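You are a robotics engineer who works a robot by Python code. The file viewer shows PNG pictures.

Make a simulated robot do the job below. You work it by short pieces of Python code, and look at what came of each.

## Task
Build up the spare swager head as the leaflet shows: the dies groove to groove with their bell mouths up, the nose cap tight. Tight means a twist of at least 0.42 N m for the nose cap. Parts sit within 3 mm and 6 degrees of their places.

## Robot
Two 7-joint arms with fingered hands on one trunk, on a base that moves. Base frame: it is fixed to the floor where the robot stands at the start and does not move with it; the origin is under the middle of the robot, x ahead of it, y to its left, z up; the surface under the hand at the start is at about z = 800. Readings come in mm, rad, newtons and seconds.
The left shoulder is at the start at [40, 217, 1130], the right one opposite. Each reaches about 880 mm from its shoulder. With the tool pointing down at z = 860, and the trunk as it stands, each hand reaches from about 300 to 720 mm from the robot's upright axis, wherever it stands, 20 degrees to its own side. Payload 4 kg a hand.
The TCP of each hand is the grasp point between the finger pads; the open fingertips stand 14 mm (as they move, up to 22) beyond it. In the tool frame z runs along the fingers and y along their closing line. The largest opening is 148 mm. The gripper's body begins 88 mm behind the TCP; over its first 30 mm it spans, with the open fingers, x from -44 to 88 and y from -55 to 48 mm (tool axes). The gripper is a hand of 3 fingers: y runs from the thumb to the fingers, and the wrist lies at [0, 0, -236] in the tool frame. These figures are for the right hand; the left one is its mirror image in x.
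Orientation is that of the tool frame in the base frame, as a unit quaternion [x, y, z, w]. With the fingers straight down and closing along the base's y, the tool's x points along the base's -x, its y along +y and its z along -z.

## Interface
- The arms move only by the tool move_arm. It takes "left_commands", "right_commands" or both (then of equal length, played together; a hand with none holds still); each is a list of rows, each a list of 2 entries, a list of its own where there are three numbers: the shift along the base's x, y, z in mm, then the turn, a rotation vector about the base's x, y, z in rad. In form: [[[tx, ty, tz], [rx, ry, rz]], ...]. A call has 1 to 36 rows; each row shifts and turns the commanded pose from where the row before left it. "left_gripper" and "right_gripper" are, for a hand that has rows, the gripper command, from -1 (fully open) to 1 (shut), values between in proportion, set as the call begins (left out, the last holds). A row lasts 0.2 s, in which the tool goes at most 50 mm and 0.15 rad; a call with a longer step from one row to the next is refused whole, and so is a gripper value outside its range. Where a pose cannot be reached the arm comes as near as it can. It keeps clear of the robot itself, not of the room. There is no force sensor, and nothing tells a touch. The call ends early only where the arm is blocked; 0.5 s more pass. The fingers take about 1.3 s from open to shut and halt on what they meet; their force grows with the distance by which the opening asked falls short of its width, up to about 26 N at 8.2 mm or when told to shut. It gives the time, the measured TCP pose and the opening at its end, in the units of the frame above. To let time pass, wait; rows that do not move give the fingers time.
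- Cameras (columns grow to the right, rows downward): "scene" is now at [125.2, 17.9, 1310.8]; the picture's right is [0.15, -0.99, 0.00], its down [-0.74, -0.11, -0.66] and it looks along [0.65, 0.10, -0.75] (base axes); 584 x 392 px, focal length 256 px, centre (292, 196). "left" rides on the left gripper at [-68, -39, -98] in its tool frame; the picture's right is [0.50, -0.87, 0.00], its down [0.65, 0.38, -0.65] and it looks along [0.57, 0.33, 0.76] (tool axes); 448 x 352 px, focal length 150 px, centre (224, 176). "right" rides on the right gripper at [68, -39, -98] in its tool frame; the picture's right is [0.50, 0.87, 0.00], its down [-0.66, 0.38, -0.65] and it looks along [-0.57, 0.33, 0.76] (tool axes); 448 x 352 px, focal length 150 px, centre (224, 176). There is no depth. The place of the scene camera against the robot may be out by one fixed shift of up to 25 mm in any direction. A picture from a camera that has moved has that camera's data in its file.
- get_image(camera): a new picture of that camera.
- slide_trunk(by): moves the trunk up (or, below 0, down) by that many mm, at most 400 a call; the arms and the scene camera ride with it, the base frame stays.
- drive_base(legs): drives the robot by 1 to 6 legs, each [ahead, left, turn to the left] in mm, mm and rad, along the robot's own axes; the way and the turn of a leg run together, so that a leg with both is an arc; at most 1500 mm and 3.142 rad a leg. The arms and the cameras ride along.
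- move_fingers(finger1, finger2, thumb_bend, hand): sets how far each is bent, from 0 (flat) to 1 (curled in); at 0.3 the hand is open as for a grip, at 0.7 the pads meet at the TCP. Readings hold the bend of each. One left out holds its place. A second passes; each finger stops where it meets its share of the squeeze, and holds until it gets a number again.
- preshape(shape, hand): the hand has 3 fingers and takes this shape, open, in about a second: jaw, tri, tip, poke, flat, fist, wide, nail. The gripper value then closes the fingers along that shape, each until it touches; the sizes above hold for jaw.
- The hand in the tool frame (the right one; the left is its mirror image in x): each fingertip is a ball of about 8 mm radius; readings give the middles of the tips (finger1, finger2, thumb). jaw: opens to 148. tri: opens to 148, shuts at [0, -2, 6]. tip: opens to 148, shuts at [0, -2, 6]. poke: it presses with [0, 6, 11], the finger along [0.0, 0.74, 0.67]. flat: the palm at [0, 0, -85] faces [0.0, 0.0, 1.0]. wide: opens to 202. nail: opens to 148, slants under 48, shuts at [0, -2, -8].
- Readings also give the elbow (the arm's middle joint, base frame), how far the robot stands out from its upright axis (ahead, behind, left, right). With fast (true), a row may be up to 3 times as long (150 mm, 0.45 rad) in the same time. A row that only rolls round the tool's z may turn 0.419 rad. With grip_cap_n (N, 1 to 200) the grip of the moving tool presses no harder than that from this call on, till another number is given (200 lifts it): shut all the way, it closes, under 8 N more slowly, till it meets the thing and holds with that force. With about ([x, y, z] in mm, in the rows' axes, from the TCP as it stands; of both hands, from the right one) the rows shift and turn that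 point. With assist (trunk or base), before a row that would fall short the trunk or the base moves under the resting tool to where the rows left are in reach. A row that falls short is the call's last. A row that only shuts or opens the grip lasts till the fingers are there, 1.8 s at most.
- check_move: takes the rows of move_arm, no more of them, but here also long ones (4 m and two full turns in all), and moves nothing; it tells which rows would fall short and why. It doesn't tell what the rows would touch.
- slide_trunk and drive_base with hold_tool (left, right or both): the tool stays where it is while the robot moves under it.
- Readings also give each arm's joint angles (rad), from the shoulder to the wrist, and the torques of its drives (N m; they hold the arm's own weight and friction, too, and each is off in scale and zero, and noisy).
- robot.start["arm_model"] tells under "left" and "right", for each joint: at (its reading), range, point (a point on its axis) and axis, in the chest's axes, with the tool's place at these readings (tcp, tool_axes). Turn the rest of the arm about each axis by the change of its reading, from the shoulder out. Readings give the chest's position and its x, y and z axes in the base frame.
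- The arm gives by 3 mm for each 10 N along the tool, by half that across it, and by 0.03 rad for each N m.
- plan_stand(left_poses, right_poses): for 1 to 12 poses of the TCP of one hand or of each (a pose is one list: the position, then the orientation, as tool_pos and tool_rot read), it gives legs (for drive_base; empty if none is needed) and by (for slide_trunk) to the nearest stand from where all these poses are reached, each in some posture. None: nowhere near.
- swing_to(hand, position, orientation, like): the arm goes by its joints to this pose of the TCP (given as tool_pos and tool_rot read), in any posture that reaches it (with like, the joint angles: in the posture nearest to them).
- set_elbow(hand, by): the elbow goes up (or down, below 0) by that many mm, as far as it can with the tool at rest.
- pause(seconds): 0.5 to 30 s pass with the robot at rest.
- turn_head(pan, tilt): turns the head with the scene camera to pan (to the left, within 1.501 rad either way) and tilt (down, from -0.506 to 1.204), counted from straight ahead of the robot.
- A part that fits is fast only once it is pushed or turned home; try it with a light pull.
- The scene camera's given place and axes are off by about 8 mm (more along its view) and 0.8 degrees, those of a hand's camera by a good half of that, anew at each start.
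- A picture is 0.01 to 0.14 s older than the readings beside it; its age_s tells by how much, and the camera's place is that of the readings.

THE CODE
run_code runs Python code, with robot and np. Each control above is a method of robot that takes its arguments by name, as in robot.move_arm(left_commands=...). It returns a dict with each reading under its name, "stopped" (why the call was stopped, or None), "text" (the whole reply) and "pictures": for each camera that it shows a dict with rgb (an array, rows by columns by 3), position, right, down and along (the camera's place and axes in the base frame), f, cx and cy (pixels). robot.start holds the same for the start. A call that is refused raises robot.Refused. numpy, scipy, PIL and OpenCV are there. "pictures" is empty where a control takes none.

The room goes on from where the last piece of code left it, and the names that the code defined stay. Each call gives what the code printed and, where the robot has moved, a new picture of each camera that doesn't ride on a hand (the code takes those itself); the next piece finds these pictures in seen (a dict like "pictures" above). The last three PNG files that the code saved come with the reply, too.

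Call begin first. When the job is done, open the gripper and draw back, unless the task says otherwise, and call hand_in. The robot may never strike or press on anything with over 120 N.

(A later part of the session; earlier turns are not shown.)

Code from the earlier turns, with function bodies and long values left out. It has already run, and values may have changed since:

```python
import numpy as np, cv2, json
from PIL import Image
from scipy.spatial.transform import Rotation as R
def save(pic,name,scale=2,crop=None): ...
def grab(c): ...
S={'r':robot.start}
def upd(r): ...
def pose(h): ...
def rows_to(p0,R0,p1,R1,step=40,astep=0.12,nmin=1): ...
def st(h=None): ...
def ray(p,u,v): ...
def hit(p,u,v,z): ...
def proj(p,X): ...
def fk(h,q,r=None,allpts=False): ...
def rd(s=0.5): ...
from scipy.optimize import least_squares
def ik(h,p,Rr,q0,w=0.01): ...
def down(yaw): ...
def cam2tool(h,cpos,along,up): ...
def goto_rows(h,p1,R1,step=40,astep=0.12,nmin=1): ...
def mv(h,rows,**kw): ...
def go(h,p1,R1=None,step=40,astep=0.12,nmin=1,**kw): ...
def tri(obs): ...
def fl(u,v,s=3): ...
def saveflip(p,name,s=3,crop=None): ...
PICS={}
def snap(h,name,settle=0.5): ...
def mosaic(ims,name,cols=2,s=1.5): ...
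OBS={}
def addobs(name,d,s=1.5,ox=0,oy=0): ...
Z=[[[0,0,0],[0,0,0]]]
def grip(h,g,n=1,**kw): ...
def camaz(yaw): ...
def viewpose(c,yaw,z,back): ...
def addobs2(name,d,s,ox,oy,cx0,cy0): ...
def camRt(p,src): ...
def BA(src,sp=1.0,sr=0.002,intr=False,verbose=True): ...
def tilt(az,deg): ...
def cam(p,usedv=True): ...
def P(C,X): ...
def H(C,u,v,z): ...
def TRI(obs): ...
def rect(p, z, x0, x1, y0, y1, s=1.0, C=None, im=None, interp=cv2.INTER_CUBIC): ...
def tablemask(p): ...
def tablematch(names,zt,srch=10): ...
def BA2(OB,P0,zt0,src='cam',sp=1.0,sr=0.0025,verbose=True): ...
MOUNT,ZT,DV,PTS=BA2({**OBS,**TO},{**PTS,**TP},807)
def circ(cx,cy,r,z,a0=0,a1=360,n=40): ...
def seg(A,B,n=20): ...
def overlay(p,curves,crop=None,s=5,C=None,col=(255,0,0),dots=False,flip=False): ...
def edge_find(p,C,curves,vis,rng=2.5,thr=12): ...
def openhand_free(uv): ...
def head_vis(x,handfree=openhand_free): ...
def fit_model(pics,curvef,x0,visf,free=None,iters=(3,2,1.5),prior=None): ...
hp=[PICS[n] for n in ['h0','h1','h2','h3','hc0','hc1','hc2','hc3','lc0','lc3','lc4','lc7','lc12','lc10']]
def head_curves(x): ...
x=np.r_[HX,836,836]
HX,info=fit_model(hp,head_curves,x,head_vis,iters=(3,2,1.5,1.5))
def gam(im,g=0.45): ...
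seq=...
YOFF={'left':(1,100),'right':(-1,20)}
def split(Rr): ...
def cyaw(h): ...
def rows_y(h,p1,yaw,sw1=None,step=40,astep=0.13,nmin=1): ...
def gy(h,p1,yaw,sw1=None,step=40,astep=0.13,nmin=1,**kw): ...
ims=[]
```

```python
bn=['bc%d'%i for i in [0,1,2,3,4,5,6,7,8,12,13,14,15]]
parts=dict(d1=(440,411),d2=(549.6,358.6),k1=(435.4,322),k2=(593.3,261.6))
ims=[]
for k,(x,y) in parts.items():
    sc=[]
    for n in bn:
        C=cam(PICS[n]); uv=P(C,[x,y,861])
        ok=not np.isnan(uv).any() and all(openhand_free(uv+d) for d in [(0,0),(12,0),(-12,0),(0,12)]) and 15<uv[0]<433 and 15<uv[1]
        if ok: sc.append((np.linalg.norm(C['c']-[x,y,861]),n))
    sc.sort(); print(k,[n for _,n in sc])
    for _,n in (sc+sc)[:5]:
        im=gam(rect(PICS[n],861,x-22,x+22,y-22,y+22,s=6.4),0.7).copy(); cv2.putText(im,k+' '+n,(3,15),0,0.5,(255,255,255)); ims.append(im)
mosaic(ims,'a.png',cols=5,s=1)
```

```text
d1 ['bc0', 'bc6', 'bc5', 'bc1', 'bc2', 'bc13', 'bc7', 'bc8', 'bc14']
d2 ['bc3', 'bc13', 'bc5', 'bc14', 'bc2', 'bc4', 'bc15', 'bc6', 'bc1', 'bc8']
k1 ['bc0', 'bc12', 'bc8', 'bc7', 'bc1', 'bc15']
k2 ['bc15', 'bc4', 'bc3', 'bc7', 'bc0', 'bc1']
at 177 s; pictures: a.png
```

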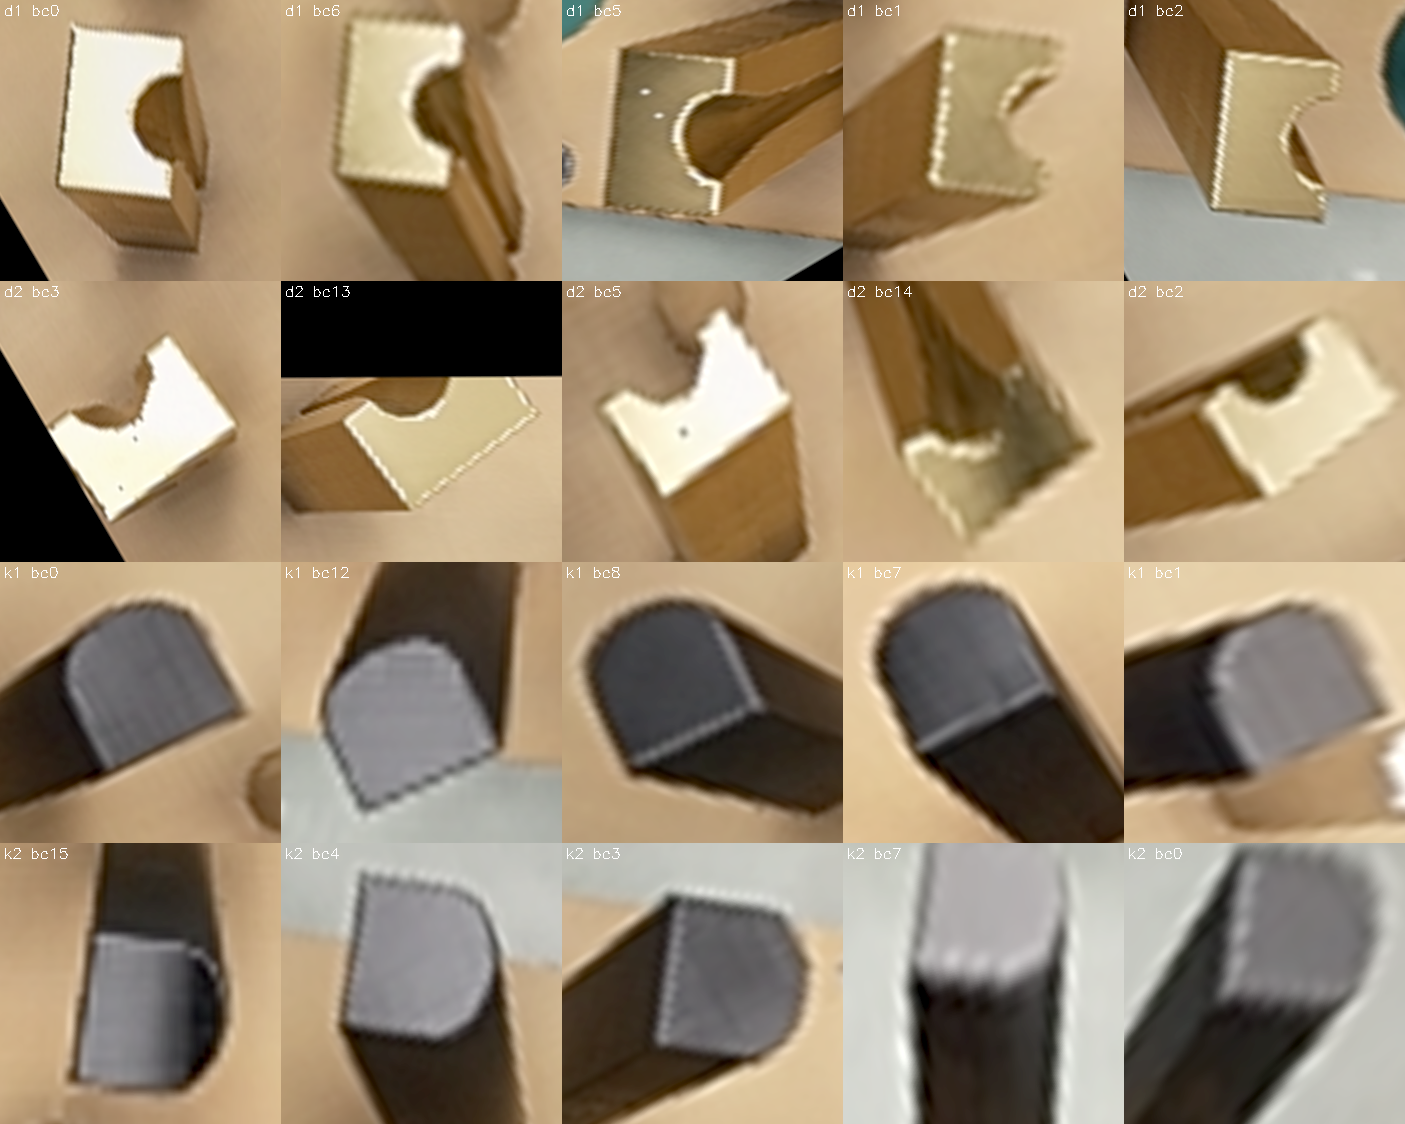

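```python
addobs2('bc0',dict(A=(191,387),D=(438,514),r1=(267,402),r2=(424,441),r3=(583,212)),2.4,0,0,80,0)
addobs2('bc1',dict(B=(1058,158),A=(856,468),r3=(1128,379),r4=(1212,413),r5=(1259,444),D=(1076,557)),2.4,696,0,80,0)
addobs2('bc2',dict(C=(536,935),r3=(250,857),r4=(378,917),r5=(453,969),r6=(394,1031),r2=(216,1076)),2.4,0,624,80,0)
addobs2('bc3',dict(D=(1021,1044),r2=(924,872),r6=(1209,772)),2.4,696,624,80,0)
addobs2('bc4',dict(D=(177,301),C=(479,482),r2=(417,242),r6=(451,435),r5=(503,463),r4=(567,419)),2.4,0,0,80,0)
addobs2('bc5',dict(B=(1382,166),C=(1051,458),r2=(844,155),r3=(1166,281),r4=(1098,382),r5=(1048,434),r6=(976,402)),2.4,696,0,80,0)
addobs2('bc6',dict(B=(447,955),C=(254,1142),r3=(286,1041),r4=(258,1101),r5=(231,1135)),2.4,0,624,80,0)
addobs2('bc7',dict(A=(932,732),B=(1266,1028),D=(790,1064),r1=(970,898),r2=(937,1053),r3=(1129,1099),r4=(1086,1143)),2.4,696,624,80,0)
addobs2('bc8',dict(A=(366,56),B=(454,474),r1=(314,230),r2=(170,358),r3=(330,488),r4=(266,514),r5=(213,528),r6=(173,494)),2.4,0,0,80,0)
addobs2('bc12',dict(A=(458,385),r1=(416,353),r2=(396,101),r3=(43,187)),2.4,0,0,80,0)
addobs2('bc13',dict(B=(949,358),r3=(1053,224)),2.4,696,0,80,0)
addobs2('bc14',dict(C=(239,670),B=(150,1071),r5=(280,845),r6=(388,893),r4=(251,946),r3=(242,1040),r2=(460,1062),r1=(418,1151)),2.4,0,624,80,0)
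addobs2('bc15',dict(D=(1168,886),A=(1077,1147),r2=(1004,1059),r6=(811,935),r3=(806,1085)),2.4,696,624,80,0)
names=[n for n in PICS if n not in ('bc9','bc10','bc11')]
TO,TP=tablematch(names,800,6)
print(len(TO),len(TP))
MOUNT,ZT,DV,PTS=BA2({**OBS,**TO},{**PTS,**TP},800)
HX,info=fit_model(hp,head_curves,HX,head_vis,iters=(2,1.5,1.5)); print(HX.round(2),info)
```

```text
503 79
cam cost 267.8 zt 799.9 +- 1.0 median px 0.06009421071735852 dv rms [0.5434 0.5194 0.5553 0.001  0.0007 0.0009]
[[ 0.8688  2.5739  5.0787 -0.0023  0.0066  0.0045]
 [ 0.     -0.     -0.      0.      0.     -0.    ]
 [ 0.     -0.      0.      0.      0.      0.    ]]
[[ 0.2279  0.6869  0.7969  0.0007  0.001   0.0011]
 [ 6.      6.      6.      0.012   0.012   0.012 ]
 [20.     20.     20.      0.012   0.012   0.012 ]]
A [386.  224.4 808.1]
B [418.9 474.1 807.6]
C [648.9 444.1 808. ]
D [616.3 194.7 808.1]
H115 [478.   83.9 828.9]
H175 [445.5  41.5 828.2]
H235 [466.2  -7.5 830.4]
H295 [519.  -14.8 829. ]
H355 [551.9  28.  830.9]
H55 [531.1  77.  829.5]
Smm [480.5  -1.7 865.6]
Smp [490.4  74.5 863.7]
Spm [506.7  -5.2 863.1]
Spp [516.5  71.1 864.5]
r1 [428.1 262.4 837.6]
r2 [524.1 281.5 837.4]
r3 [499.9 412.5 837.2]
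r4 [558.5 417.9 837.4]
r5 [605.2 414.4 837. ]
r6 [602.7 366.6 837.7]
[498.76  34.75 831.27 863.56   9.83  52.87  52.6   40.28  26.2   82.63  64.1   74.96  84.18 835.95 835.7 ] (4453, 0.17364941008145757)
at 177 s; pictures: none, as the robot has not moved
```

```python
def outline(kind,W,T,e=7):
    # local 2D: u = facing direction (groove / round side), v across. origin: middle of the bounding box. CCW list of polylines
    if kind=='d':
        a=np.radians(np.linspace(-75,75,9))
        return [seg([-T/2,W/2],[-T/2,-W/2],14),seg([-T/2,-W/2],[T/2,-W/2],10),seg([T/2,-W/2],[T/2,-e],5),
                np.c_[T/2-e*np.cos(a),e*np.sin(a)],seg([T/2,e],[T/2,W/2],5),seg([T/2,W/2],[-T/2,W/2],10)]
    else:
        rr=(e*e+W*W/4)/(2*e); am=np.arcsin(min(1,W/2/rr)); a=np.linspace(-am,am,16)
        return [seg([-T/2,W/2],[-T/2,-W/2],14),seg([-T/2,-W/2],[T/2-e,-W/2],10),np.c_[T/2-rr+rr*np.cos(a),rr*np.sin(a)],seg([T/2-e,W/2],[-T/2,W/2],10)]
def prism_local(kind,W,T,Hh,e):
    # origin at the middle of the top, z up.
    ol=outline(kind,W,T,e); cv=[];meta=[]
    for o in ol:
        cv.append(np.c_[o,np.zeros(len(o))]); meta.append('top')
    for i,o in enumerate(ol):
        if kind=='d' and i==3: continue
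        cv.append(np.c_[o,np.full(len(o),-Hh)]); meta.append('bot')
    cs=[(-T/2,W/2),(-T/2,-W/2)]+([(T/2,W/2),(T/2,-W/2)] if kind=='d' else [(T/2-e,W/2),(T/2-e,-W/2)])
    for c in cs: cv.append(seg([*c,-3],[*c,-Hh+3],16)); meta.append('vert')
    return cv,meta
def inside(kind,W,T,Hh,e,Y,m=0.15):
    ok=(np.abs(Y[:,0])<T/2-m)&(np.abs(Y[:,1])<W/2-m)&(Y[:,2]<-m)&(Y[:,2]>-Hh+m)
    if kind=='k':
        rr=(e*e+W*W/4)/(2*e); ok&=(Y[:,0]<T/2-e)|(np.hypot(Y[:,0]-(T/2-rr),Y[:,1])<rr-m)
    return ok.any()
def part_curves(kind):
    def f(x):
        cv,_=prism_local(kind,x[4],x[5],x[2]-x[7],x[6]); Rz=R.from_euler('z',x[3],degrees=True)
        return [Rz.apply(c)+x[:3] for c in cv]
    return f
def part_vis(kind,handfree=openhand_free):
    def vf(x):
        Rz=R.from_euler('z',x[3],degrees=True).inv()
        def vis(ci,X,uv,C):
            if not handfree(uv): return False
            if X[2]>x[2]-0.1: return True
            a=Rz.apply(X-x[:3]); d=Rz.apply(C['c']-X); d/=np.linalg.norm(d)
            return not inside(kind,x[4],x[5],x[2]-x[7],x[6],a+np.arange(0.5,60,0.7)[:,None]*d)
        return vis
    return vf
PX={}
init=dict(d1=[444,414,862,266,24.5,17,7,807],d2=[549.6,358.6,862,35,24.5,17,7,807],k1=[437,322.5,864,25,24,22.5,7,807],k2=[593.5,261.6,864,264,24,22.5,7,807])
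vs=dict(d1=['bc0','bc6','bc5','bc1','bc2','bc13','bc7','bc8'],d2=['bc3','bc13','bc5','bc14','bc2','bc4','bc15'],k1=['bc0','bc12','bc8','bc7','bc1','bc13'],k2=['bc15','bc4','bc3','bc7','bc0','bc2'])
ims=[]
for k in init:
    x,info=fit_model([PICS[n] for n in vs[k]],part_curves(k[0]),init[k],part_vis(k[0]),iters=(3,2.5,2,1.5,1.5),prior=[5,5,5,10,3,3,1,2])
    PX[k]=x; print(k,x.round(2),info)
    for n in vs[k][:5]:
        C=cam(PICS[n]); u,v=P(C,x[:3]-[0,0,20]).astype(int); u0=max(0,u-35);v0=max(0,v-35)
        ims.append(overlay(PICS[n],part_curves(k[0])(x),(u0,v0,u0+70,v0+70),s=4,dots=True))
mosaic(ims,'a.png',cols=5,s=1)
RX={}
for k in ['r1','r2','r3','r4','r5','r6']:
    ns=[n for (n,kk) in OBS if kk==k and n.startswith('bc')]
    x,info=fit_model([PICS[n] for n in ns],lambda x:[circ(x[0],x[1],x[3],x[2],n=30)],[*PTS[k],8.5],lambda x:(lambda ci,X,uv,C:openhand_free(uv)),iters=(2,1.5))
    RX[k]=x; print(k,x.round(2),info)
```

```text
d1 [442.77 412.31 866.85 264.27  24.34  16.67   6.28 808.53] (874, 0.31632012205348525)
d2 [549.51 358.24 867.23  36.32  23.96  16.59   6.36 809.17] (684, 0.261836967009346)
k1 [437.43 323.92 866.82  24.99  23.55  22.58   7.42 809.09] (599, 0.1773440566373042)
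k2 [592.55 260.29 867.25 261.4   22.95  22.46   6.12 809.12] (608, 0.1943916322611902)
r1 [428.06 262.77 839.14   8.83] (149, 0.2156077545872203)
r2 [524.14 281.69 838.69   8.94] (298, 0.29063938487208263)
r3 [499.74 412.24 838.52   9.09] (270, 0.33309074651567605)
r4 [558.5  418.03 838.6    9.17] (203, 0.24492809727998108)
r5 [605.1  414.58 838.48   9.1 ] (174, 0.3692944914404539)
r6 [602.98 366.34 838.58   9.04] (178, 0.30013304048924105)
at 177 s; pictures: a.png
```

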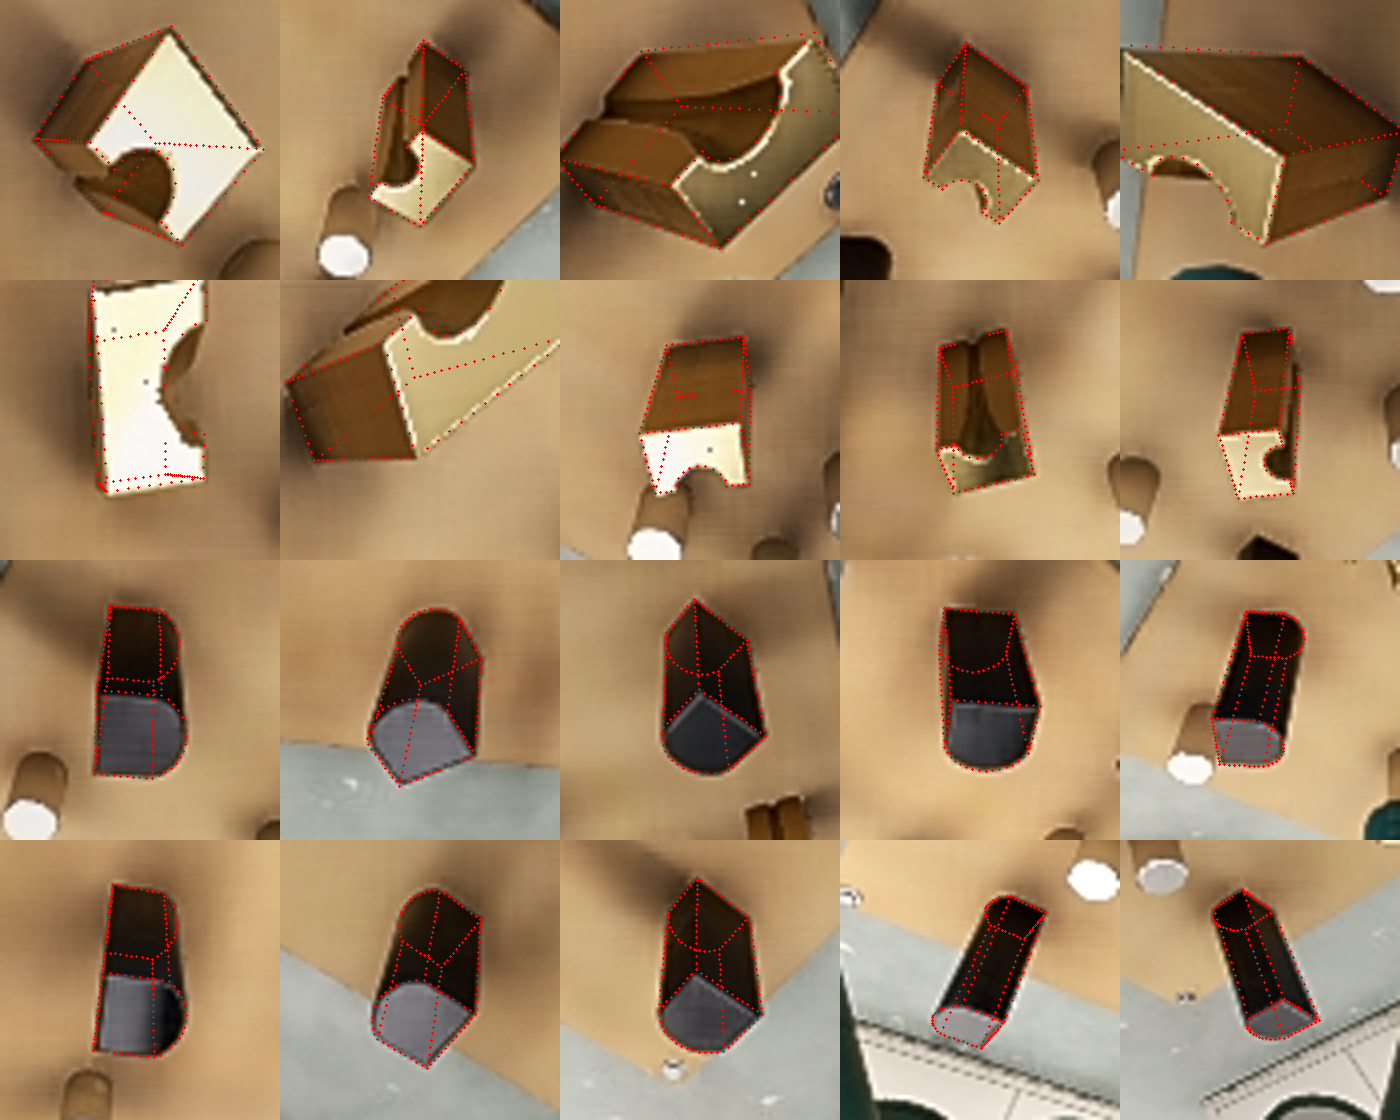

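```python
def calc_mount(h):
    ts=[];rs=[]
    for n,p in PICS.items():
        if p['h']!=h: continue
        c,Rc=camRt(p,'cam'); ts.append(p['tR'].inv().apply(c-p['tp'])); rs.append(p['tR'].inv()*Rc)
    ts=np.array(ts); rs=R.concatenate(rs); Rm=rs.mean()
    print('given mount',ts.mean(0),ts.std(0),(rs*Rm.inv()).as_rotvec().std(0))
    return ts.mean(0)+Rm.apply(MOUNT[h][:3]), Rm*R.from_rotvec(MOUNT[h][3:])
TC={'left':calc_mount('left')}
print(TC['left'][0],TC['left'][1].as_matrix().T)
def toolof(C,h):
    Rt=R.from_matrix(C['M'])*TC[h][1].inv(); return C['c']-Rt.apply(TC[h][0]),Rt
def camof(h,tp,tR,f=149.6):
    return dict(c=tp+tR.apply(TC[h][0]),M=(tR*TC[h][1]).as_matrix(),f=f,cx=224.,cy=176.)
# compare vision-refined tool pose with the readings
e=[]
for n,p in PICS.items():
    if n in DV:
        tp,tR=toolof(cam(p),'left'); e.append(np.r_[tp-p['tp'],(tR*p['tR'].inv()).as_rotvec()])
print(np.std(e,0))
def w2g(w): return 1-2*w/147.5
def yaw_clear(c,others,cands):
    best=[]
    for y in cands:
        m=1e9
        for az in (30,150,270):
            d=np.array([np.cos(np.radians(az+y)),np.sin(np.radians(az+y))])
            for (o,rad,reach) in others:
                v=np.array(o[:2])-c[:2]; s=np.clip(v@d,20,reach); m=min(m,np.linalg.norm(v-s*d)-rad-11)
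        best.append((round(m,1),y))
    return best
LEFT_ON_BOARD=set(list(RX)+list(PX))
def others(k): return [(RX[o],9,40) if o in RX else (PX[o],16,70) for o in LEFT_ON_BOARD if o!=k]
for k in RX: print(k,yaw_clear(RX[k],others(k),range(20,140,10)))
```

```text
given mount [-68.23698806 -39.19493397 -96.91639837] [0.90225835 1.0350978  0.88332082] [0.00150876 0.00131603 0.00158408]
[-63.24014336 -37.31186652 -94.75796952] [[ 0.49940538 -0.86633177 -0.00797043]
 [ 0.65144178  0.38156317 -0.65576913]
 [ 0.57115486  0.32230236  0.75491941]]
[0.61013806 0.66846377 0.68183702 0.00146345 0.00139497 0.00155678]
r1 [(np.float64(5.1), 20), (np.float64(-4.5), 30), (np.float64(-14.9), 40), (np.float64(-25.6), 50), (np.float64(-17.6), 60), (np.float64(-7.2), 70), (np.float64(2.7), 80), (np.float64(11.7), 90), (np.float64(19.5), 100), (np.float64(25.9), 110), (np.float64(21.3), 120), (np.float64(13.8), 130)]
r2 [(np.float64(3.2), 20), (np.float64(-8.4), 30), (np.float64(-16.1), 40), (np.float64(-11.7), 50), (np.float64(-11.3), 60), (np.float64(-23.3), 70), (np.float64(-17.7), 80), (np.float64(-5.6), 90), (np.float64(6.0), 100), (np.float64(6.2), 110), (np.float64(0.1), 120), (np.float64(0.8), 130)]
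r3 [(np.float64(-17.2), 20), (np.float64(-26.9), 30), (np.float64(-22.2), 40), (np.float64(-17.2), 50), (np.float64(-5.1), 60), (np.float64(6.7), 70), (np.float64(3.2), 80), (np.float64(-0.4), 90), (np.float64(-0.6), 100), (np.float64(2.6), 110), (np.float64(1.4), 120), (np.float64(-7.6), 130)]
r4 [(np.float64(1.9), 20), (np.float64(-0.4), 30), (np.float64(-0.6), 40), (np.float64(2.6), 50), (np.float64(0.4), 60), (np.float64(-6.4), 70), (np.float64(-12.0), 80), (np.float64(-12.5), 90), (np.float64(-15.0), 100), (np.float64(-25.5), 110), (np.float64(-18.0), 120), (np.float64(-7.8), 130)]
r5 [(np.float64(-12.0), 20), (np.float64(-12.5), 30), (np.float64(-7.3), 40), (np.float64(-0.6), 50), (np.float64(-5.1), 60), (np.float64(-15.5), 70), (np.float64(-16.1), 80), (np.float64(-6.0), 90), (np.float64(-4.3), 100), (np.float64(-9.9), 110), (np.float64(-11.5), 120), (np.float64(-7.3), 130)]
r6 [(np.float64(-9.7), 20), (np.float64(-18.9), 30), (np.float64(-25.7), 40), (np.float64(-16.3), 50), (np.float64(-11.5), 60), (np.float64(-7.3), 70), (np.float64(-0.9), 80), (np.float64(6.0), 90), (np.float64(8.2), 100), (np.float64(9.4), 110), (np.float64(6.7), 120), (np.float64(-1.1), 130)]
at 177 s; pictures: none, as the robot has not moved
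```

```python
gy('left',[480,230,930],110)
ims=[]
for w in [34,18]:
    grip('left',w2g(w),3); p=snap('left','tmp')
    print(S['r']['left_gripper_width'],S['r']['left_fingertips'])
    C=camof('left',np.zeros(3),R.identity())
    s=5; ys=np.arange(-100,20,1/s); zs=np.arange(-90,30,1/s)
    X=np.stack(np.broadcast_arrays(0,ys[None,:],zs[:,None]),-1)
    uv=np.nan_to_num(P(C,X)-.5,nan=-99).astype(np.float32); im=cv2.remap(p['rgb'],uv[...,0],uv[...,1],cv2.INTER_CUBIC)
    for y in range(-100,20,10): cv2.line(im,((y+100)*s,0),((y+100)*s,600),(255,255,0),1); cv2.putText(im,str(y),((y+100)*s,12),0,0.4,(255,0,0))
    for z in range(-90,30,10): cv2.line(im,(0,(z+90)*s),(600,(z+90)*s),(255,255,0),1); cv2.putText(im,str(z),(0,(z+90)*s),0,0.4,(255,0,0))
    cv2.circle(im,(int((100-w/2-8)*s),96*s),8*s,(255,0,0),1)
    ims.append(im)
    cv=[]
    for az in (30,150,270):
        c=np.array([np.cos(np.radians(az)),np.sin(np.radians(az)),0])*(w/2+8)+[0,0,6]
        d=c-C['c'];d/=np.linalg.norm(d); a=np.cross(d,[0,0,1]);a/=np.linalg.norm(a);b=np.cross(d,a); t=np.linspace(0,2*np.pi,30)[:,None]
        cv.append(c+8*(np.cos(t)*a+np.sin(t)*b))
    ims.append(overlay(p,cv,(164,110,284,230),5,C=C))
mosaic(ims,'a.png',s=1); del PICS['tmp']
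```

```text
34.4 [[-21.0, 13.1, 5.4], [20.9, 11.7, 6.1], [-0.2, -25.8, 6.2]]
16.9 [[-15.1, 7.4, 5.8], [14.1, 7.9, 5.5], [-0.4, -17.3, 5.5]]
at 185 s; pictures: scene, a.png
```

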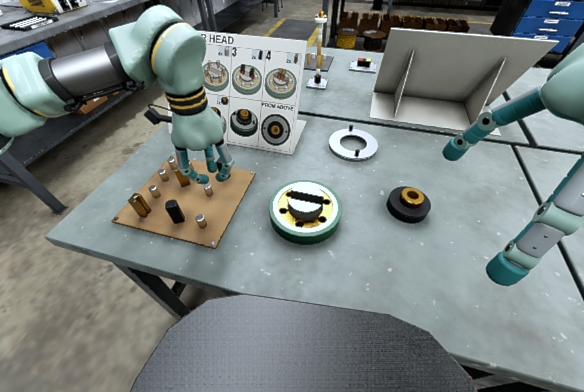

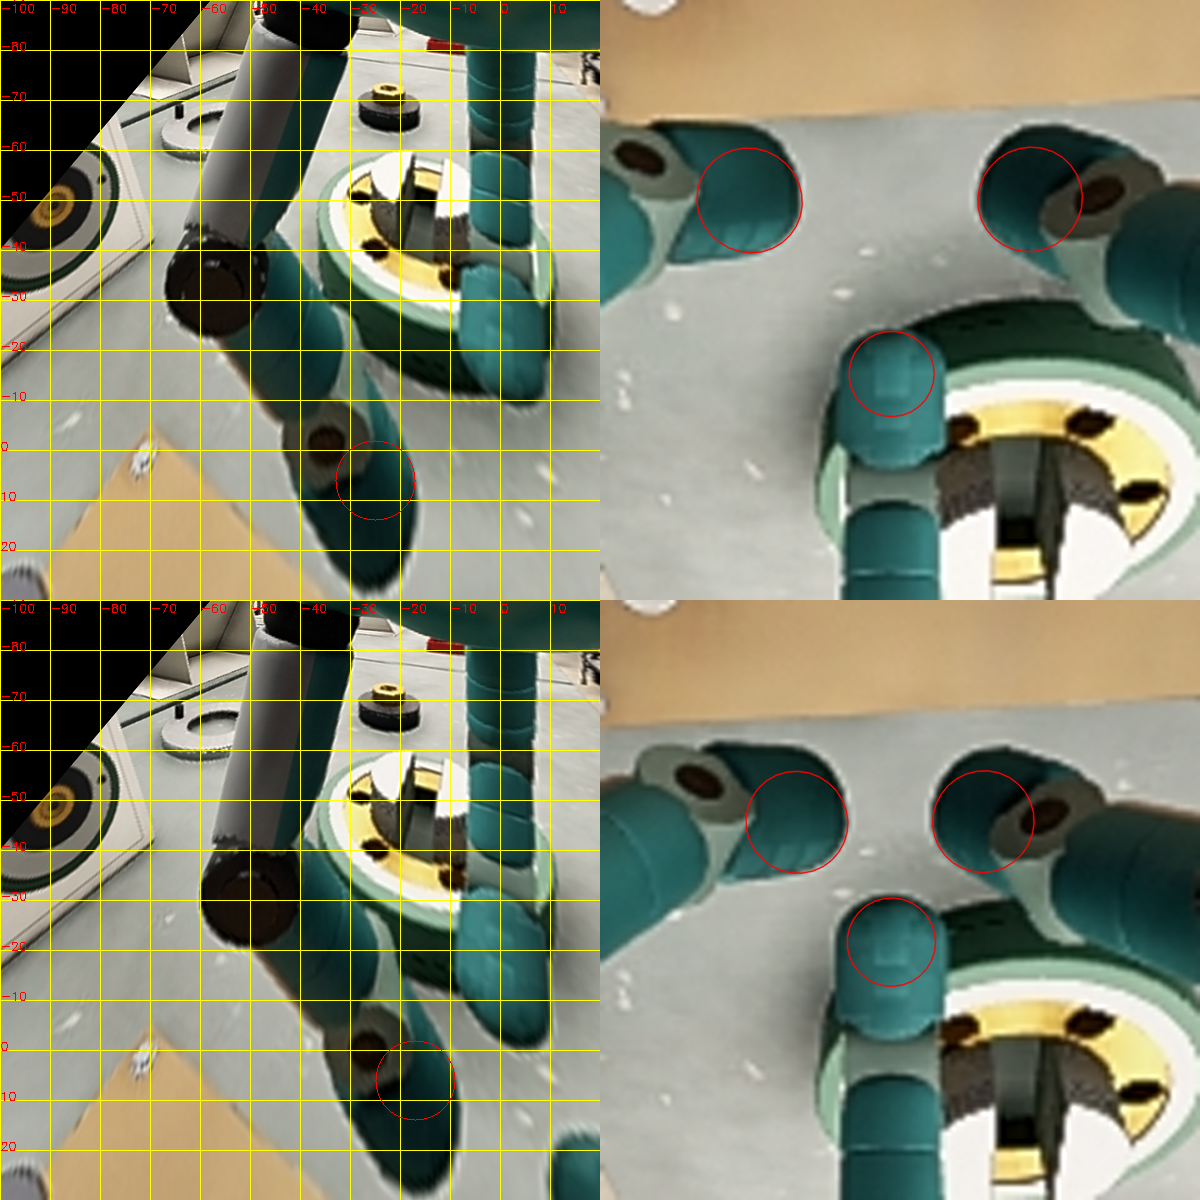

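```python
CNT=[0]
def look(h='left',settle=0.5):
    CNT[0]+=1; p=snap(h,'v%d'%CNT[0],settle)
    C1=cam(p); t1,R1=toolof(C1,h)
    tp=(t1+p['tp'])/2; tR=R.concatenate([R1,p['tR']]).mean()
    p['ftp'],p['ftR']=tp,tR; p['C']=camof(h,tp,tR)
    return p
_cam0=cam
def cam(p,usedv=True):
    return p['C'] if 'C' in p else _cam0(p,usedv)
def s2b(s): return 0.7-(s-8)/185.
def fingers(h,s1,s2,st_):
    r=upd(robot.move_fingers(finger1=s2b(s1),finger2=s2b(s2),thumb_bend=s2b(st_),hand=h))
    return tips(h)
def tips(h='left'):
    t=np.array(S['r'][h+'_fingertips']); return np.round(np.hypot(t[:,0],t[:,1]),1),t[:,2],S['r'][h+'_gripper_width']
def nudge(h,d=(0,0,0),rv=(0,0,0),n=1,extra=0,**kw):
    return mv(h,[[(np.array(d,float)/n).tolist(),(np.array(rv,float)/n).tolist()]]*n+Z*extra,**kw)
def fit_roller(p,x0,rng=(3,2,1.5)):
    x,info=fit_model([p],lambda x:[circ(x[0],x[1],x[3],x[2],n=40)],[x0[0],x0[1],838.6,9.0],lambda x:(lambda ci,X,uv,C:True),free=[0,1],iters=rng)
    return x,info
print(fingers('left',24,24,20))
k='r2'; YAW=105; off=np.array([0,4,0.])
tgt=np.r_[RX[k][:2],865]-down(YAW).apply(off)
gy('left',np.r_[tgt[:2],915],YAW); gy('left',tgt,YAW,step=20)
p=look(); x,info=fit_roller(p,RX[k]); print(x,info,'tool',p['ftp'],(p['ftR']*down(YAW).inv()).as_rotvec(),'in tool',p['ftR'].inv().apply(x[:3]-p['ftp']),tips())
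Image.fromarray(overlay(p,[circ(x[0],x[1],9,838.6),circ(x[0],x[1],9,808.6)],(144,60,304,220),6,dots=True)).save('a.png')
```

```text
(array([25.1, 24.2, 21.3]), array([6.1, 5.5, 6.2]), 24.7)
[523.73814613 283.70851786 838.6          9.        ] (39, 0.20039949115126487) tool [528.6517394  282.86506467 863.97130778] [ 0.00012308  0.00154228 -0.00569861] in tool [-2.04756827  4.50265022 25.37896128] (array([25.1, 24.2, 21.3]), array([6.1, 5.5, 6.2]), 24.7)
at 188 s; pictures: scene, a.png
```

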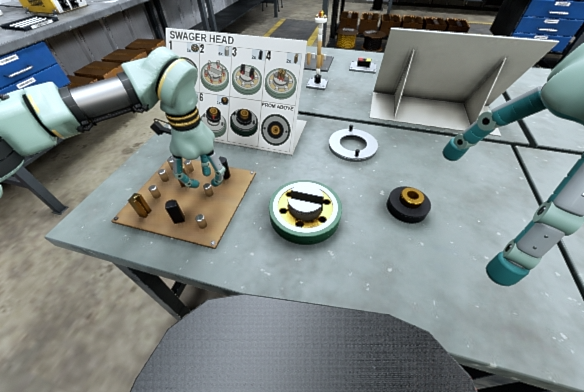

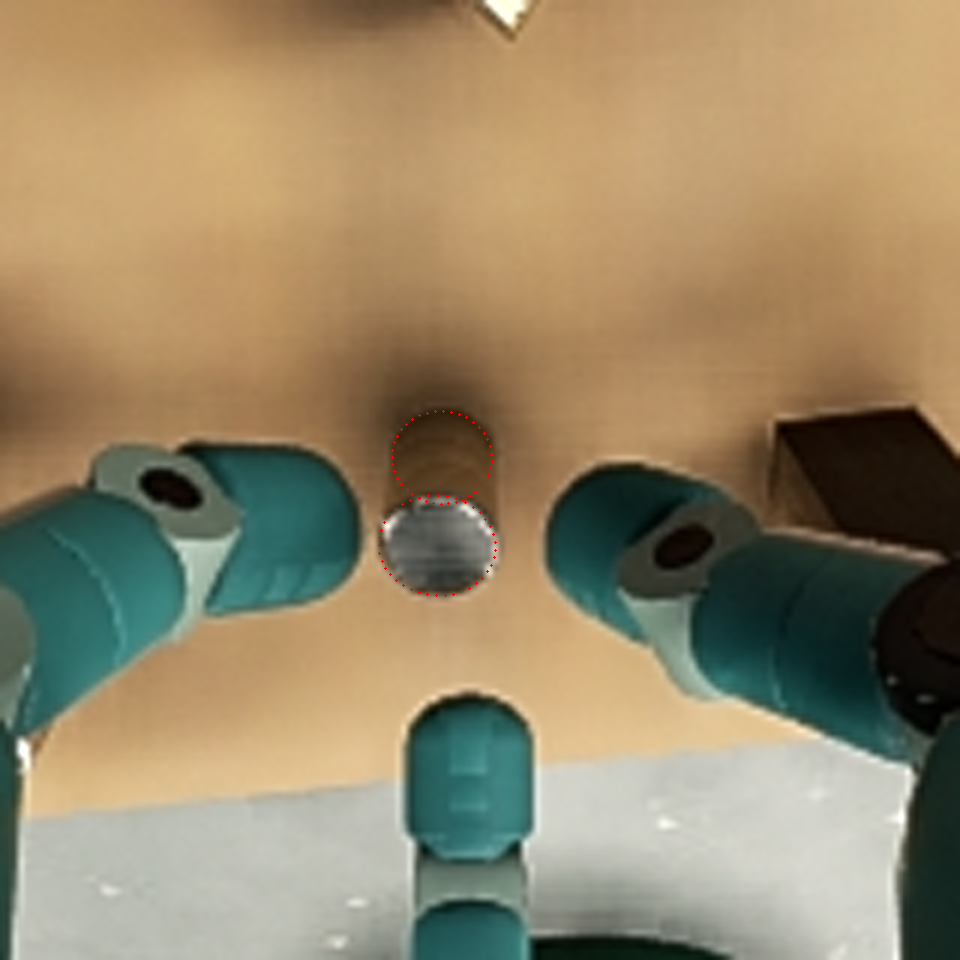

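```python
def board_curves(x):
    cx,cy,a,L,z=x; Rz=R.from_euler('z',a,degrees=True); c=[Rz.apply([sx*L[0]/2,sy*L[1]/2,0])+[cx,cy,z] for sx,sy in [(-1,-1),(1,-1),(1,1),(-1,1)]]
    return [seg(c[i],c[(i+1)%4],60) for i in range(4)]
bcf=lambda x: board_curves([x[0],x[1],x[2],(x[3],x[4]),x[5]])
BX,info=fit_model([PICS[n] for n in bn+['b0','b1','b2','b3']],bcf,[517.5,334.3,-7.4,248,268,808.5],lambda x:(lambda ci,X,uv,C:openhand_free(uv)),iters=(4,3,2,1.5)); print(BX,info)
def allcurves():
    cv=head_curves(HX)+bcf(BX)
    for o in LEFT_ON_BOARD:
        cv+= [circ(RX[o][0],RX[o][1],9,838.6,n=24)] if o in RX else part_curves(o[0])(PX[o])
    return cv
print({k:v for k,v in p.items() if k in('tp','position','age_s')}, toolof(_cam0(p),'left')[0])
Image.fromarray(overlay(p,allcurves(),(0,0,448,280),3,dots=True)).save('a.png')
p2=look(); x,info=fit_roller(p2,RX[k]); print(x,p2['tp'],p2['position'])
```

```text
[517.70065976 333.83370667  -7.37268877 247.60921466 266.79732967 807.53986751] (2572, 0.3107840105934042)
{'position': array([548.8, 359.2, 960.8]), 'age_s': 0.097, 'tp': array([529.2, 282.4, 864.1])} [528.10347879 283.33012934 863.84261556]
[523.74905662 283.80202405 838.6          9.        ] [529.2 282.3 864.3] [548.8 359.2 960.9]
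at 189 s; pictures: scene, a.png
```

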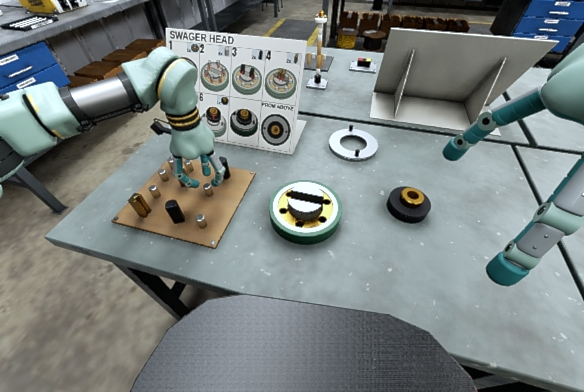

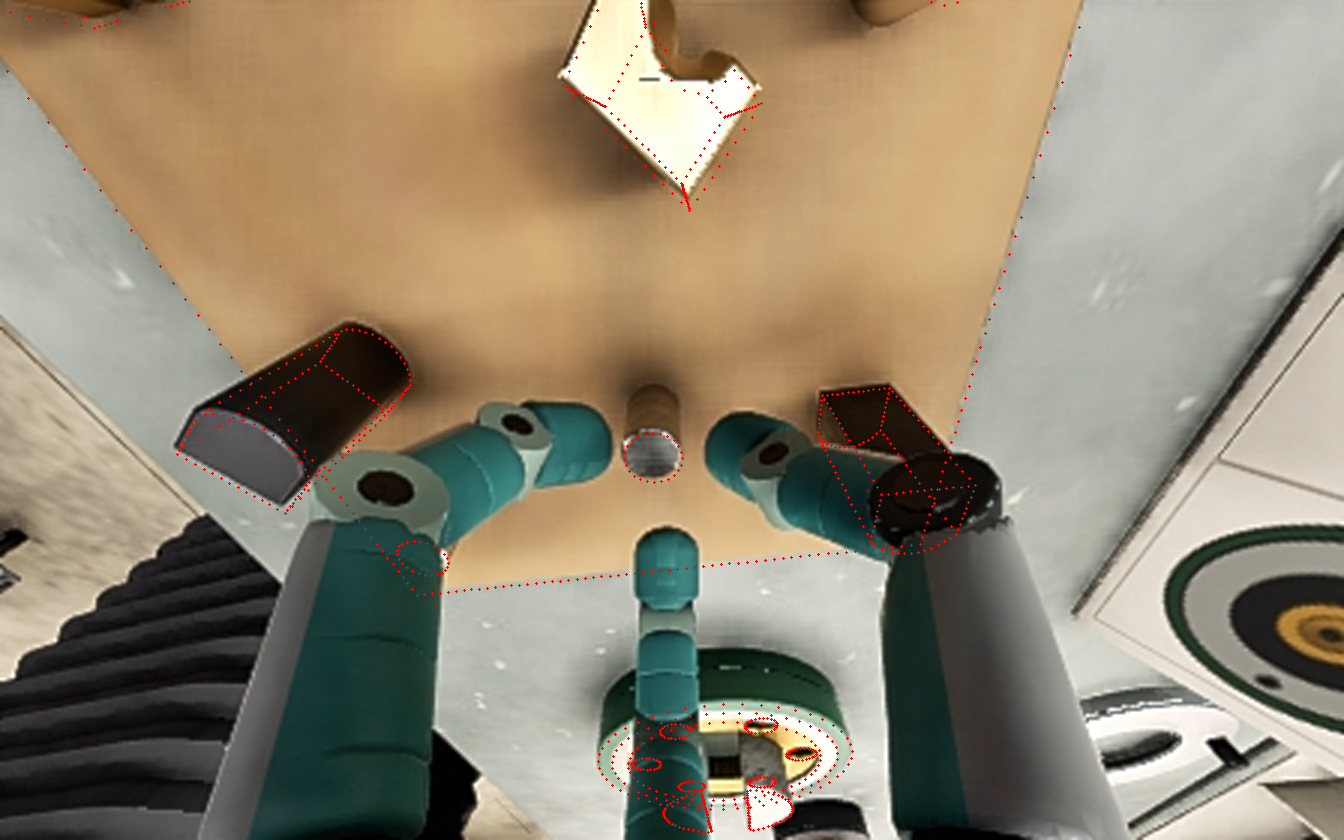

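```python
for yaw in [165,225,45,-15]:
    gy('left',np.r_[tgt[:2],868],yaw); p=look(); x,info=fit_roller(p,RX[k]); print(yaw,x[:2].round(2),p['ftp'].round(1))
gy('left',np.r_[tgt[:2],868],105)
def handmask(p):
    if 'hm' in p: return p['hm']
    h=p['h']; t=np.array(p['r'][h+'_fingertips']); s=np.hypot(t[:,0],t[:,1])
    m=np.zeros((352,448),np.uint8)
    if s.min()>75:
        m[90:,40:130]=1; m[90:,313:402]=1; m[208:,208:236]=1
    else:
        C=camof(h,np.zeros(3),R.identity())
        for ti,si in zip(t,s):
            d=np.r_[ti[:2]/si,0]
            pts=[(si,8,9.5),(np.interp(si,[17,25,82],[26,33,84]),-12,11.5),(np.interp(si,[17,25,45,82],[47,54,66,74]),np.interp(si,[17,25,82],[-38,-40,-48]),14),(38,-88,14)]
            for a,b in zip(pts[:-1],pts[1:]):
                for w in np.linspace(0,1,10):
                    q=np.array(a)*(1-w)+np.array(b)*w; X=d*q[0]+[0,0,q[1]]; dd=(X-C['c'])@C['M']
                    if dd[2]<15: continue
                    uv=P(C,X); cv2.circle(m,(int(uv[0]),int(uv[1])),int(149.6*q[2]*np.linalg.norm(dd)/dd[2]**2+1.5),1,-1)
    m[275:]=1; p['hm']=m; return m
def hfree(p):
    m=handmask(p)
    return lambda uv: m[min(351,max(0,int(uv[1]))),min(447,max(0,int(uv[0])))]==0
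im=p['rgb'].copy(); im[handmask(p)>0]//=2; Image.fromarray(cv2.resize(im,None,fx=2,fy=2)).save('a.png')
```

```text
165 [524.08 281.86] [526.9 281.2 869. ]
225 [524.11 282.56] [527.5 282.1 869.2]
45 [523.73 281.78] [528.6 281.5 869.4]
-15 [523.64 280.85] [528.5 280.3 867.7]
at 207 s; pictures: scene, a.png
```

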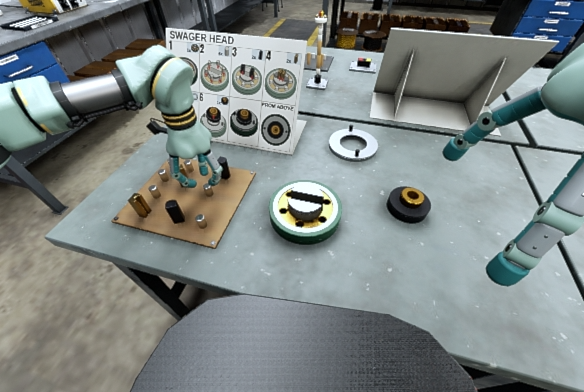

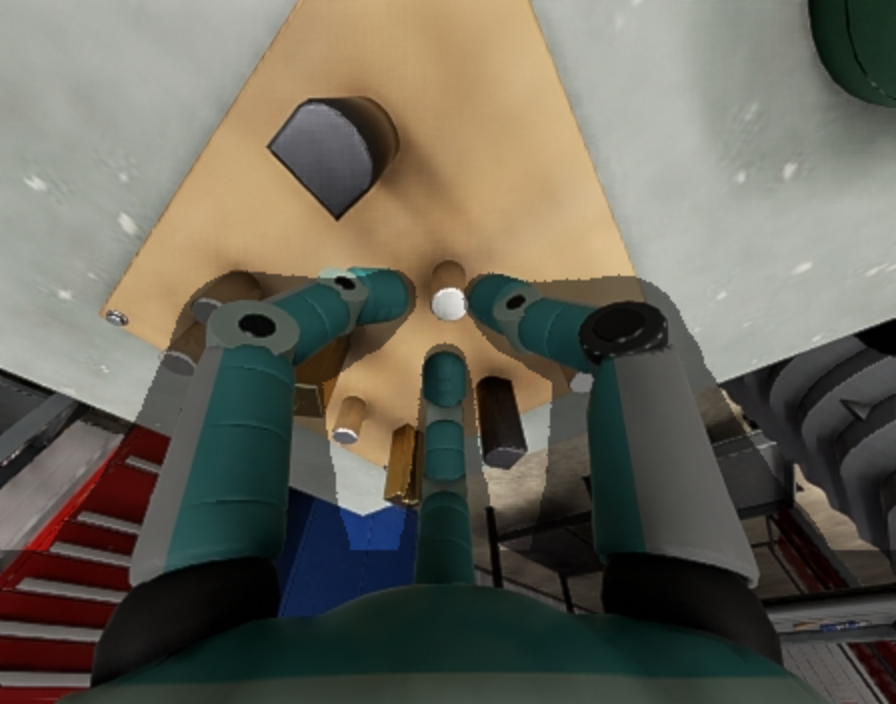

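```python
def scene_sets(p,use=('head','board','parts')):
    hf=hfree(p); sets=[]
    if 'head' in use: sets.append((head_curves(HX),head_vis(HX,hf)))
    if 'board' in use: sets.append((bcf(BX),lambda ci,X,uv,C:hf(uv)))
    if 'parts' in use:
        for o in LEFT_ON_BOARD:
            if o in RX: sets.append(([circ(RX[o][0],RX[o][1],9,838.6,n=24)],lambda ci,X,uv,C:hf(uv)))
            else: sets.append((part_curves(o[0])(PX[o]),part_vis(o[0],hf)(PX[o])))
    return sets
def localize(p,use=('head','board','parts'),sets=None,iters=(3,2,1.5),sp=0.7,sr=0.0013,maxd=330,verbose=True):
    h=p['h']; C0=camof(h,p['ftp'],p['ftR']); sets=sets or scene_sets(p,use); y=np.zeros(6)
    def mk(y): return dict(C0,c=C0['c']+y[:3],M=R.from_rotvec(y[3:]).as_matrix()@C0['M'])
    for rng in iters:
        C=mk(y); X=[];U=[];N=[]
        for cv,vis in sets:
            for ci,i,uv,nn in edge_find(p,C,cv,lambda ci,X_,uv,C_:np.linalg.norm(X_-C_['c'])<maxd and vis(ci,X_,uv,C_),rng): X.append(cv[ci][i]);U.append(uv);N.append(nn)
        X,U,N=map(np.array,(X,U,N))
        def f(y):
            e=((P(mk(y),X)-U)*N).sum(1)/0.5; e=np.sign(e)*np.sqrt(np.log1p(e*e*1.5)/1.5)
            return np.r_[e,y[:3]/sp,y[3:]/sr]
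        s=least_squares(f,y,x_scale=[1,1,1,.003,.003,.003]); y=s.x
    p['C']=mk(y); p['vtp'],p['vtR']=toolof(p['C'],h)
    if verbose: print('loc n',len(X),'med px',round(0.5*np.median(np.abs(s.fun[:-6])),2),'shift',y[:3].round(2),(y[3:]*1000).round(1),'tool',p['vtp'].round(2))
    return p
for n in ['v1','v3','v4','v5','v6']:
    p=localize(PICS[n]); x,info=fit_roller(p,RX[k]); print(x[:2].round(2))
p=localize(look()); x,info=fit_roller(p,RX[k]); print(x[:2].round(2), p['vtR'].inv().apply(x[:3]-p['vtp']))
```

```text
loc n 298 med px 0.22 shift [ 0.38 -1.47  0.67] [-0.8  1.6 -1. ] tool [528.8  281.34 864.73]
[523.67 281.74]
loc n 459 med px 0.21 shift [ 0.01 -0.05  0.06] [-1.9  0.5 -1. ] tool [526.84 280.92 869.13]
[524.03 281.46]
loc n 349 med px 0.26 shift [ 0.09 -0.63 -0.09] [-1.4  0.  -1.6] tool [527.63 281.23 869.05]
[524.16 281.64]
loc n 545 med px 0.22 shift [-0.23 -0.39 -0.29] [-0.9 -1.1 -0.4] tool [528.43 281.04 869.06]
[523.83 281.36]
loc n 397 med px 0.24 shift [-0.    0.94 -0.14] [-1.2 -2.2 -1.6] tool [528.74 281.25 867.36]
[524.12 281.59]
loc n 310 med px 0.21 shift [-0.24 -0.15 -0.36] [-0.4  2.  -1.7] tool [526.17 286.3  868.01]
[523.91 281.42] [ 4.02745611  3.36050674 29.43047625]
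at 207 s; pictures: scene
```

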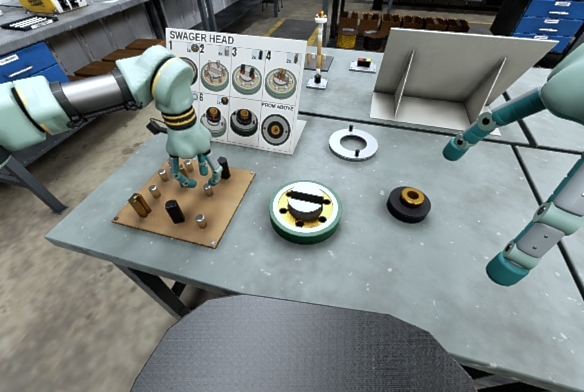

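```python
def servo(h,tp,tR,use=('head','board','parts'),tol=0.4,atol=0.006,n=4,p=None,verbose=True,sets=None):
    for i in range(n+1):
        if p is None: p=localize(look(h),use,verbose=False,sets=sets)
        d=np.array(tp)-p['vtp']; rv=(tR*p['vtR'].inv()).as_rotvec()
        if verbose: print('  err',d.round(2),(rv*1000).round(1))
        if (np.abs(d).max()<tol and np.abs(rv).max()<atol) or i==n: return p
        nudge(h,d,rv,n=int(max(2,np.ceil(np.linalg.norm(d)/8),np.ceil(np.linalg.norm(rv)/0.05)))); p=None
rp=np.array([523.95,281.55])
tgt=np.r_[rp,858]-down(YAW).apply(off)
p=servo('left',tgt,down(YAW),p=p)
print(S['r']['text'])
```

```text
err [  1.64  -3.72 -10.01] [ 4.2 -1.7  1.4]
  err [-0.38  0.59 -0.07] [-3.1 -3.1  0.7]
  err [-0.41 -0.71 -0.65] [-4.8  4.5  0.8]
  err [ 0.3   0.36 -0.16] [4.9 4.1 1. ]
t: 210.7
left_tool_pos: [527.7, 282.8, 859.0]
left_tool_rot: [0.793, -0.609, 0.004, 0.0]
left_gripper_width: 24.7
left_shape: fingers
left_bend: [0.61, 0.61, 0.63]
left_fingertips: [[-22.0, 12.0, 6.1], [21.2, 11.6, 5.5], [-1.0, -21.3, 6.2]]
left_joint angles: [1.475, 0.822, -1.529, 1.635, -2.236, 1.866, 0.482]
left_joint torques: [15.68, 0.82, 7.62, 0.2, -0.11, 0.0, 0.05]
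left_elbow: [309.7, 463.1, 1104.0]
right_tool_pos: [300.1, -179.7, 1114.7]
right_tool_rot: [0.004, 1.0, 0.003, 0.004]
right_gripper_width: 147.9
right_shape: jaw
right_bend: [0.3, 0.3, 0.3]
right_fingertips: [[70.9, 40.8, 5.7], [-70.8, 40.9, 6.2], [0.1, -81.9, 6.4]]
right_joint angles: [2.62, 0.731, -1.997, 2.253, 2.868, -1.686, 0.234]
right_joint torques: [9.89, -4.72, 3.62, -3.89, 0.04, -0.01, 0.06]
right_elbow: [194.4, -437.9, 1374.4]
trunk travel left (down, up): [-300.0, 206.0]
robot x, y, heading: [0.6, -2.3, 0.002]
stands out: [592.0, 276.0, 533.0, 514.0]
chest position: [3.8, 0.7, 1127.8]
chest axes: [[1.0, 0.0, -0.0039], [0.0, 1.0, -0.0003], [0.0039, 0.0003, 1.0]]
head pan, tilt: [0.152, 0.846]
at 211 s; pictures: scene
```

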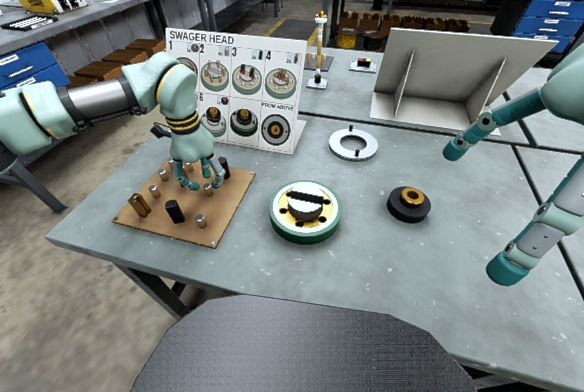

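```python
def servo(h,tp,tR,use=('head','board','parts'),tol=0.4,atol=0.012,n=4,p=None,verbose=True,sets=None,ztol=None):
    for i in range(n+1):
        if p is None: p=localize(look(h),use,verbose=False,sets=sets)
        d=np.array(tp)-p['vtp']; rv=(tR*p['vtR'].inv()).as_rotvec()
        if verbose: print('  err',d.round(2),(rv*1000).round(1))
        if (np.abs(d[:2]).max()<tol and abs(d[2])<(ztol or 1.5*tol) and np.abs(rv).max()<atol) or i==n: return p
        if np.abs(rv).max()<atol: rv=rv*0
        if np.linalg.norm(d)<1.5: d=d*0.8
        nudge(h,d,rv,n=int(max(2,np.ceil(np.linalg.norm(d)/6),np.ceil(np.linalg.norm(rv)/0.05)))); p=None
tgt=np.r_[rp,839.5]-down(YAW).apply(off)
p=servo('left',tgt,down(YAW),p=p)
x,info=fit_roller(p,RX[k]); print(x[:2].round(2), p['vtR'].inv().apply(x[:3]-p['vtp']))
Image.fromarray(overlay(p,[circ(x[0],x[1],9,838.6),circ(x[0],x[1],9,808.6)],(164,100,284,220),8,dots=True)).save('a.png')
```

```text
err [  0.3    0.36 -18.66] [4.9 4.1 1. ]
  err [0.1  0.17 0.8 ] [4.5 4.5 2.1]
  err [0.06 0.85 0.12] [4.6 5.9 0.1]
  err [ 0.19 -0.23  0.67] [4.1 5.9 0.7]
  err [ 0.1  -0.56 -0.28] [4.6 5.6 0.3]
[523.95 281.46] [0.64661114 4.07600009 1.16850221]
at 216 s; pictures: scene, a.png
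```

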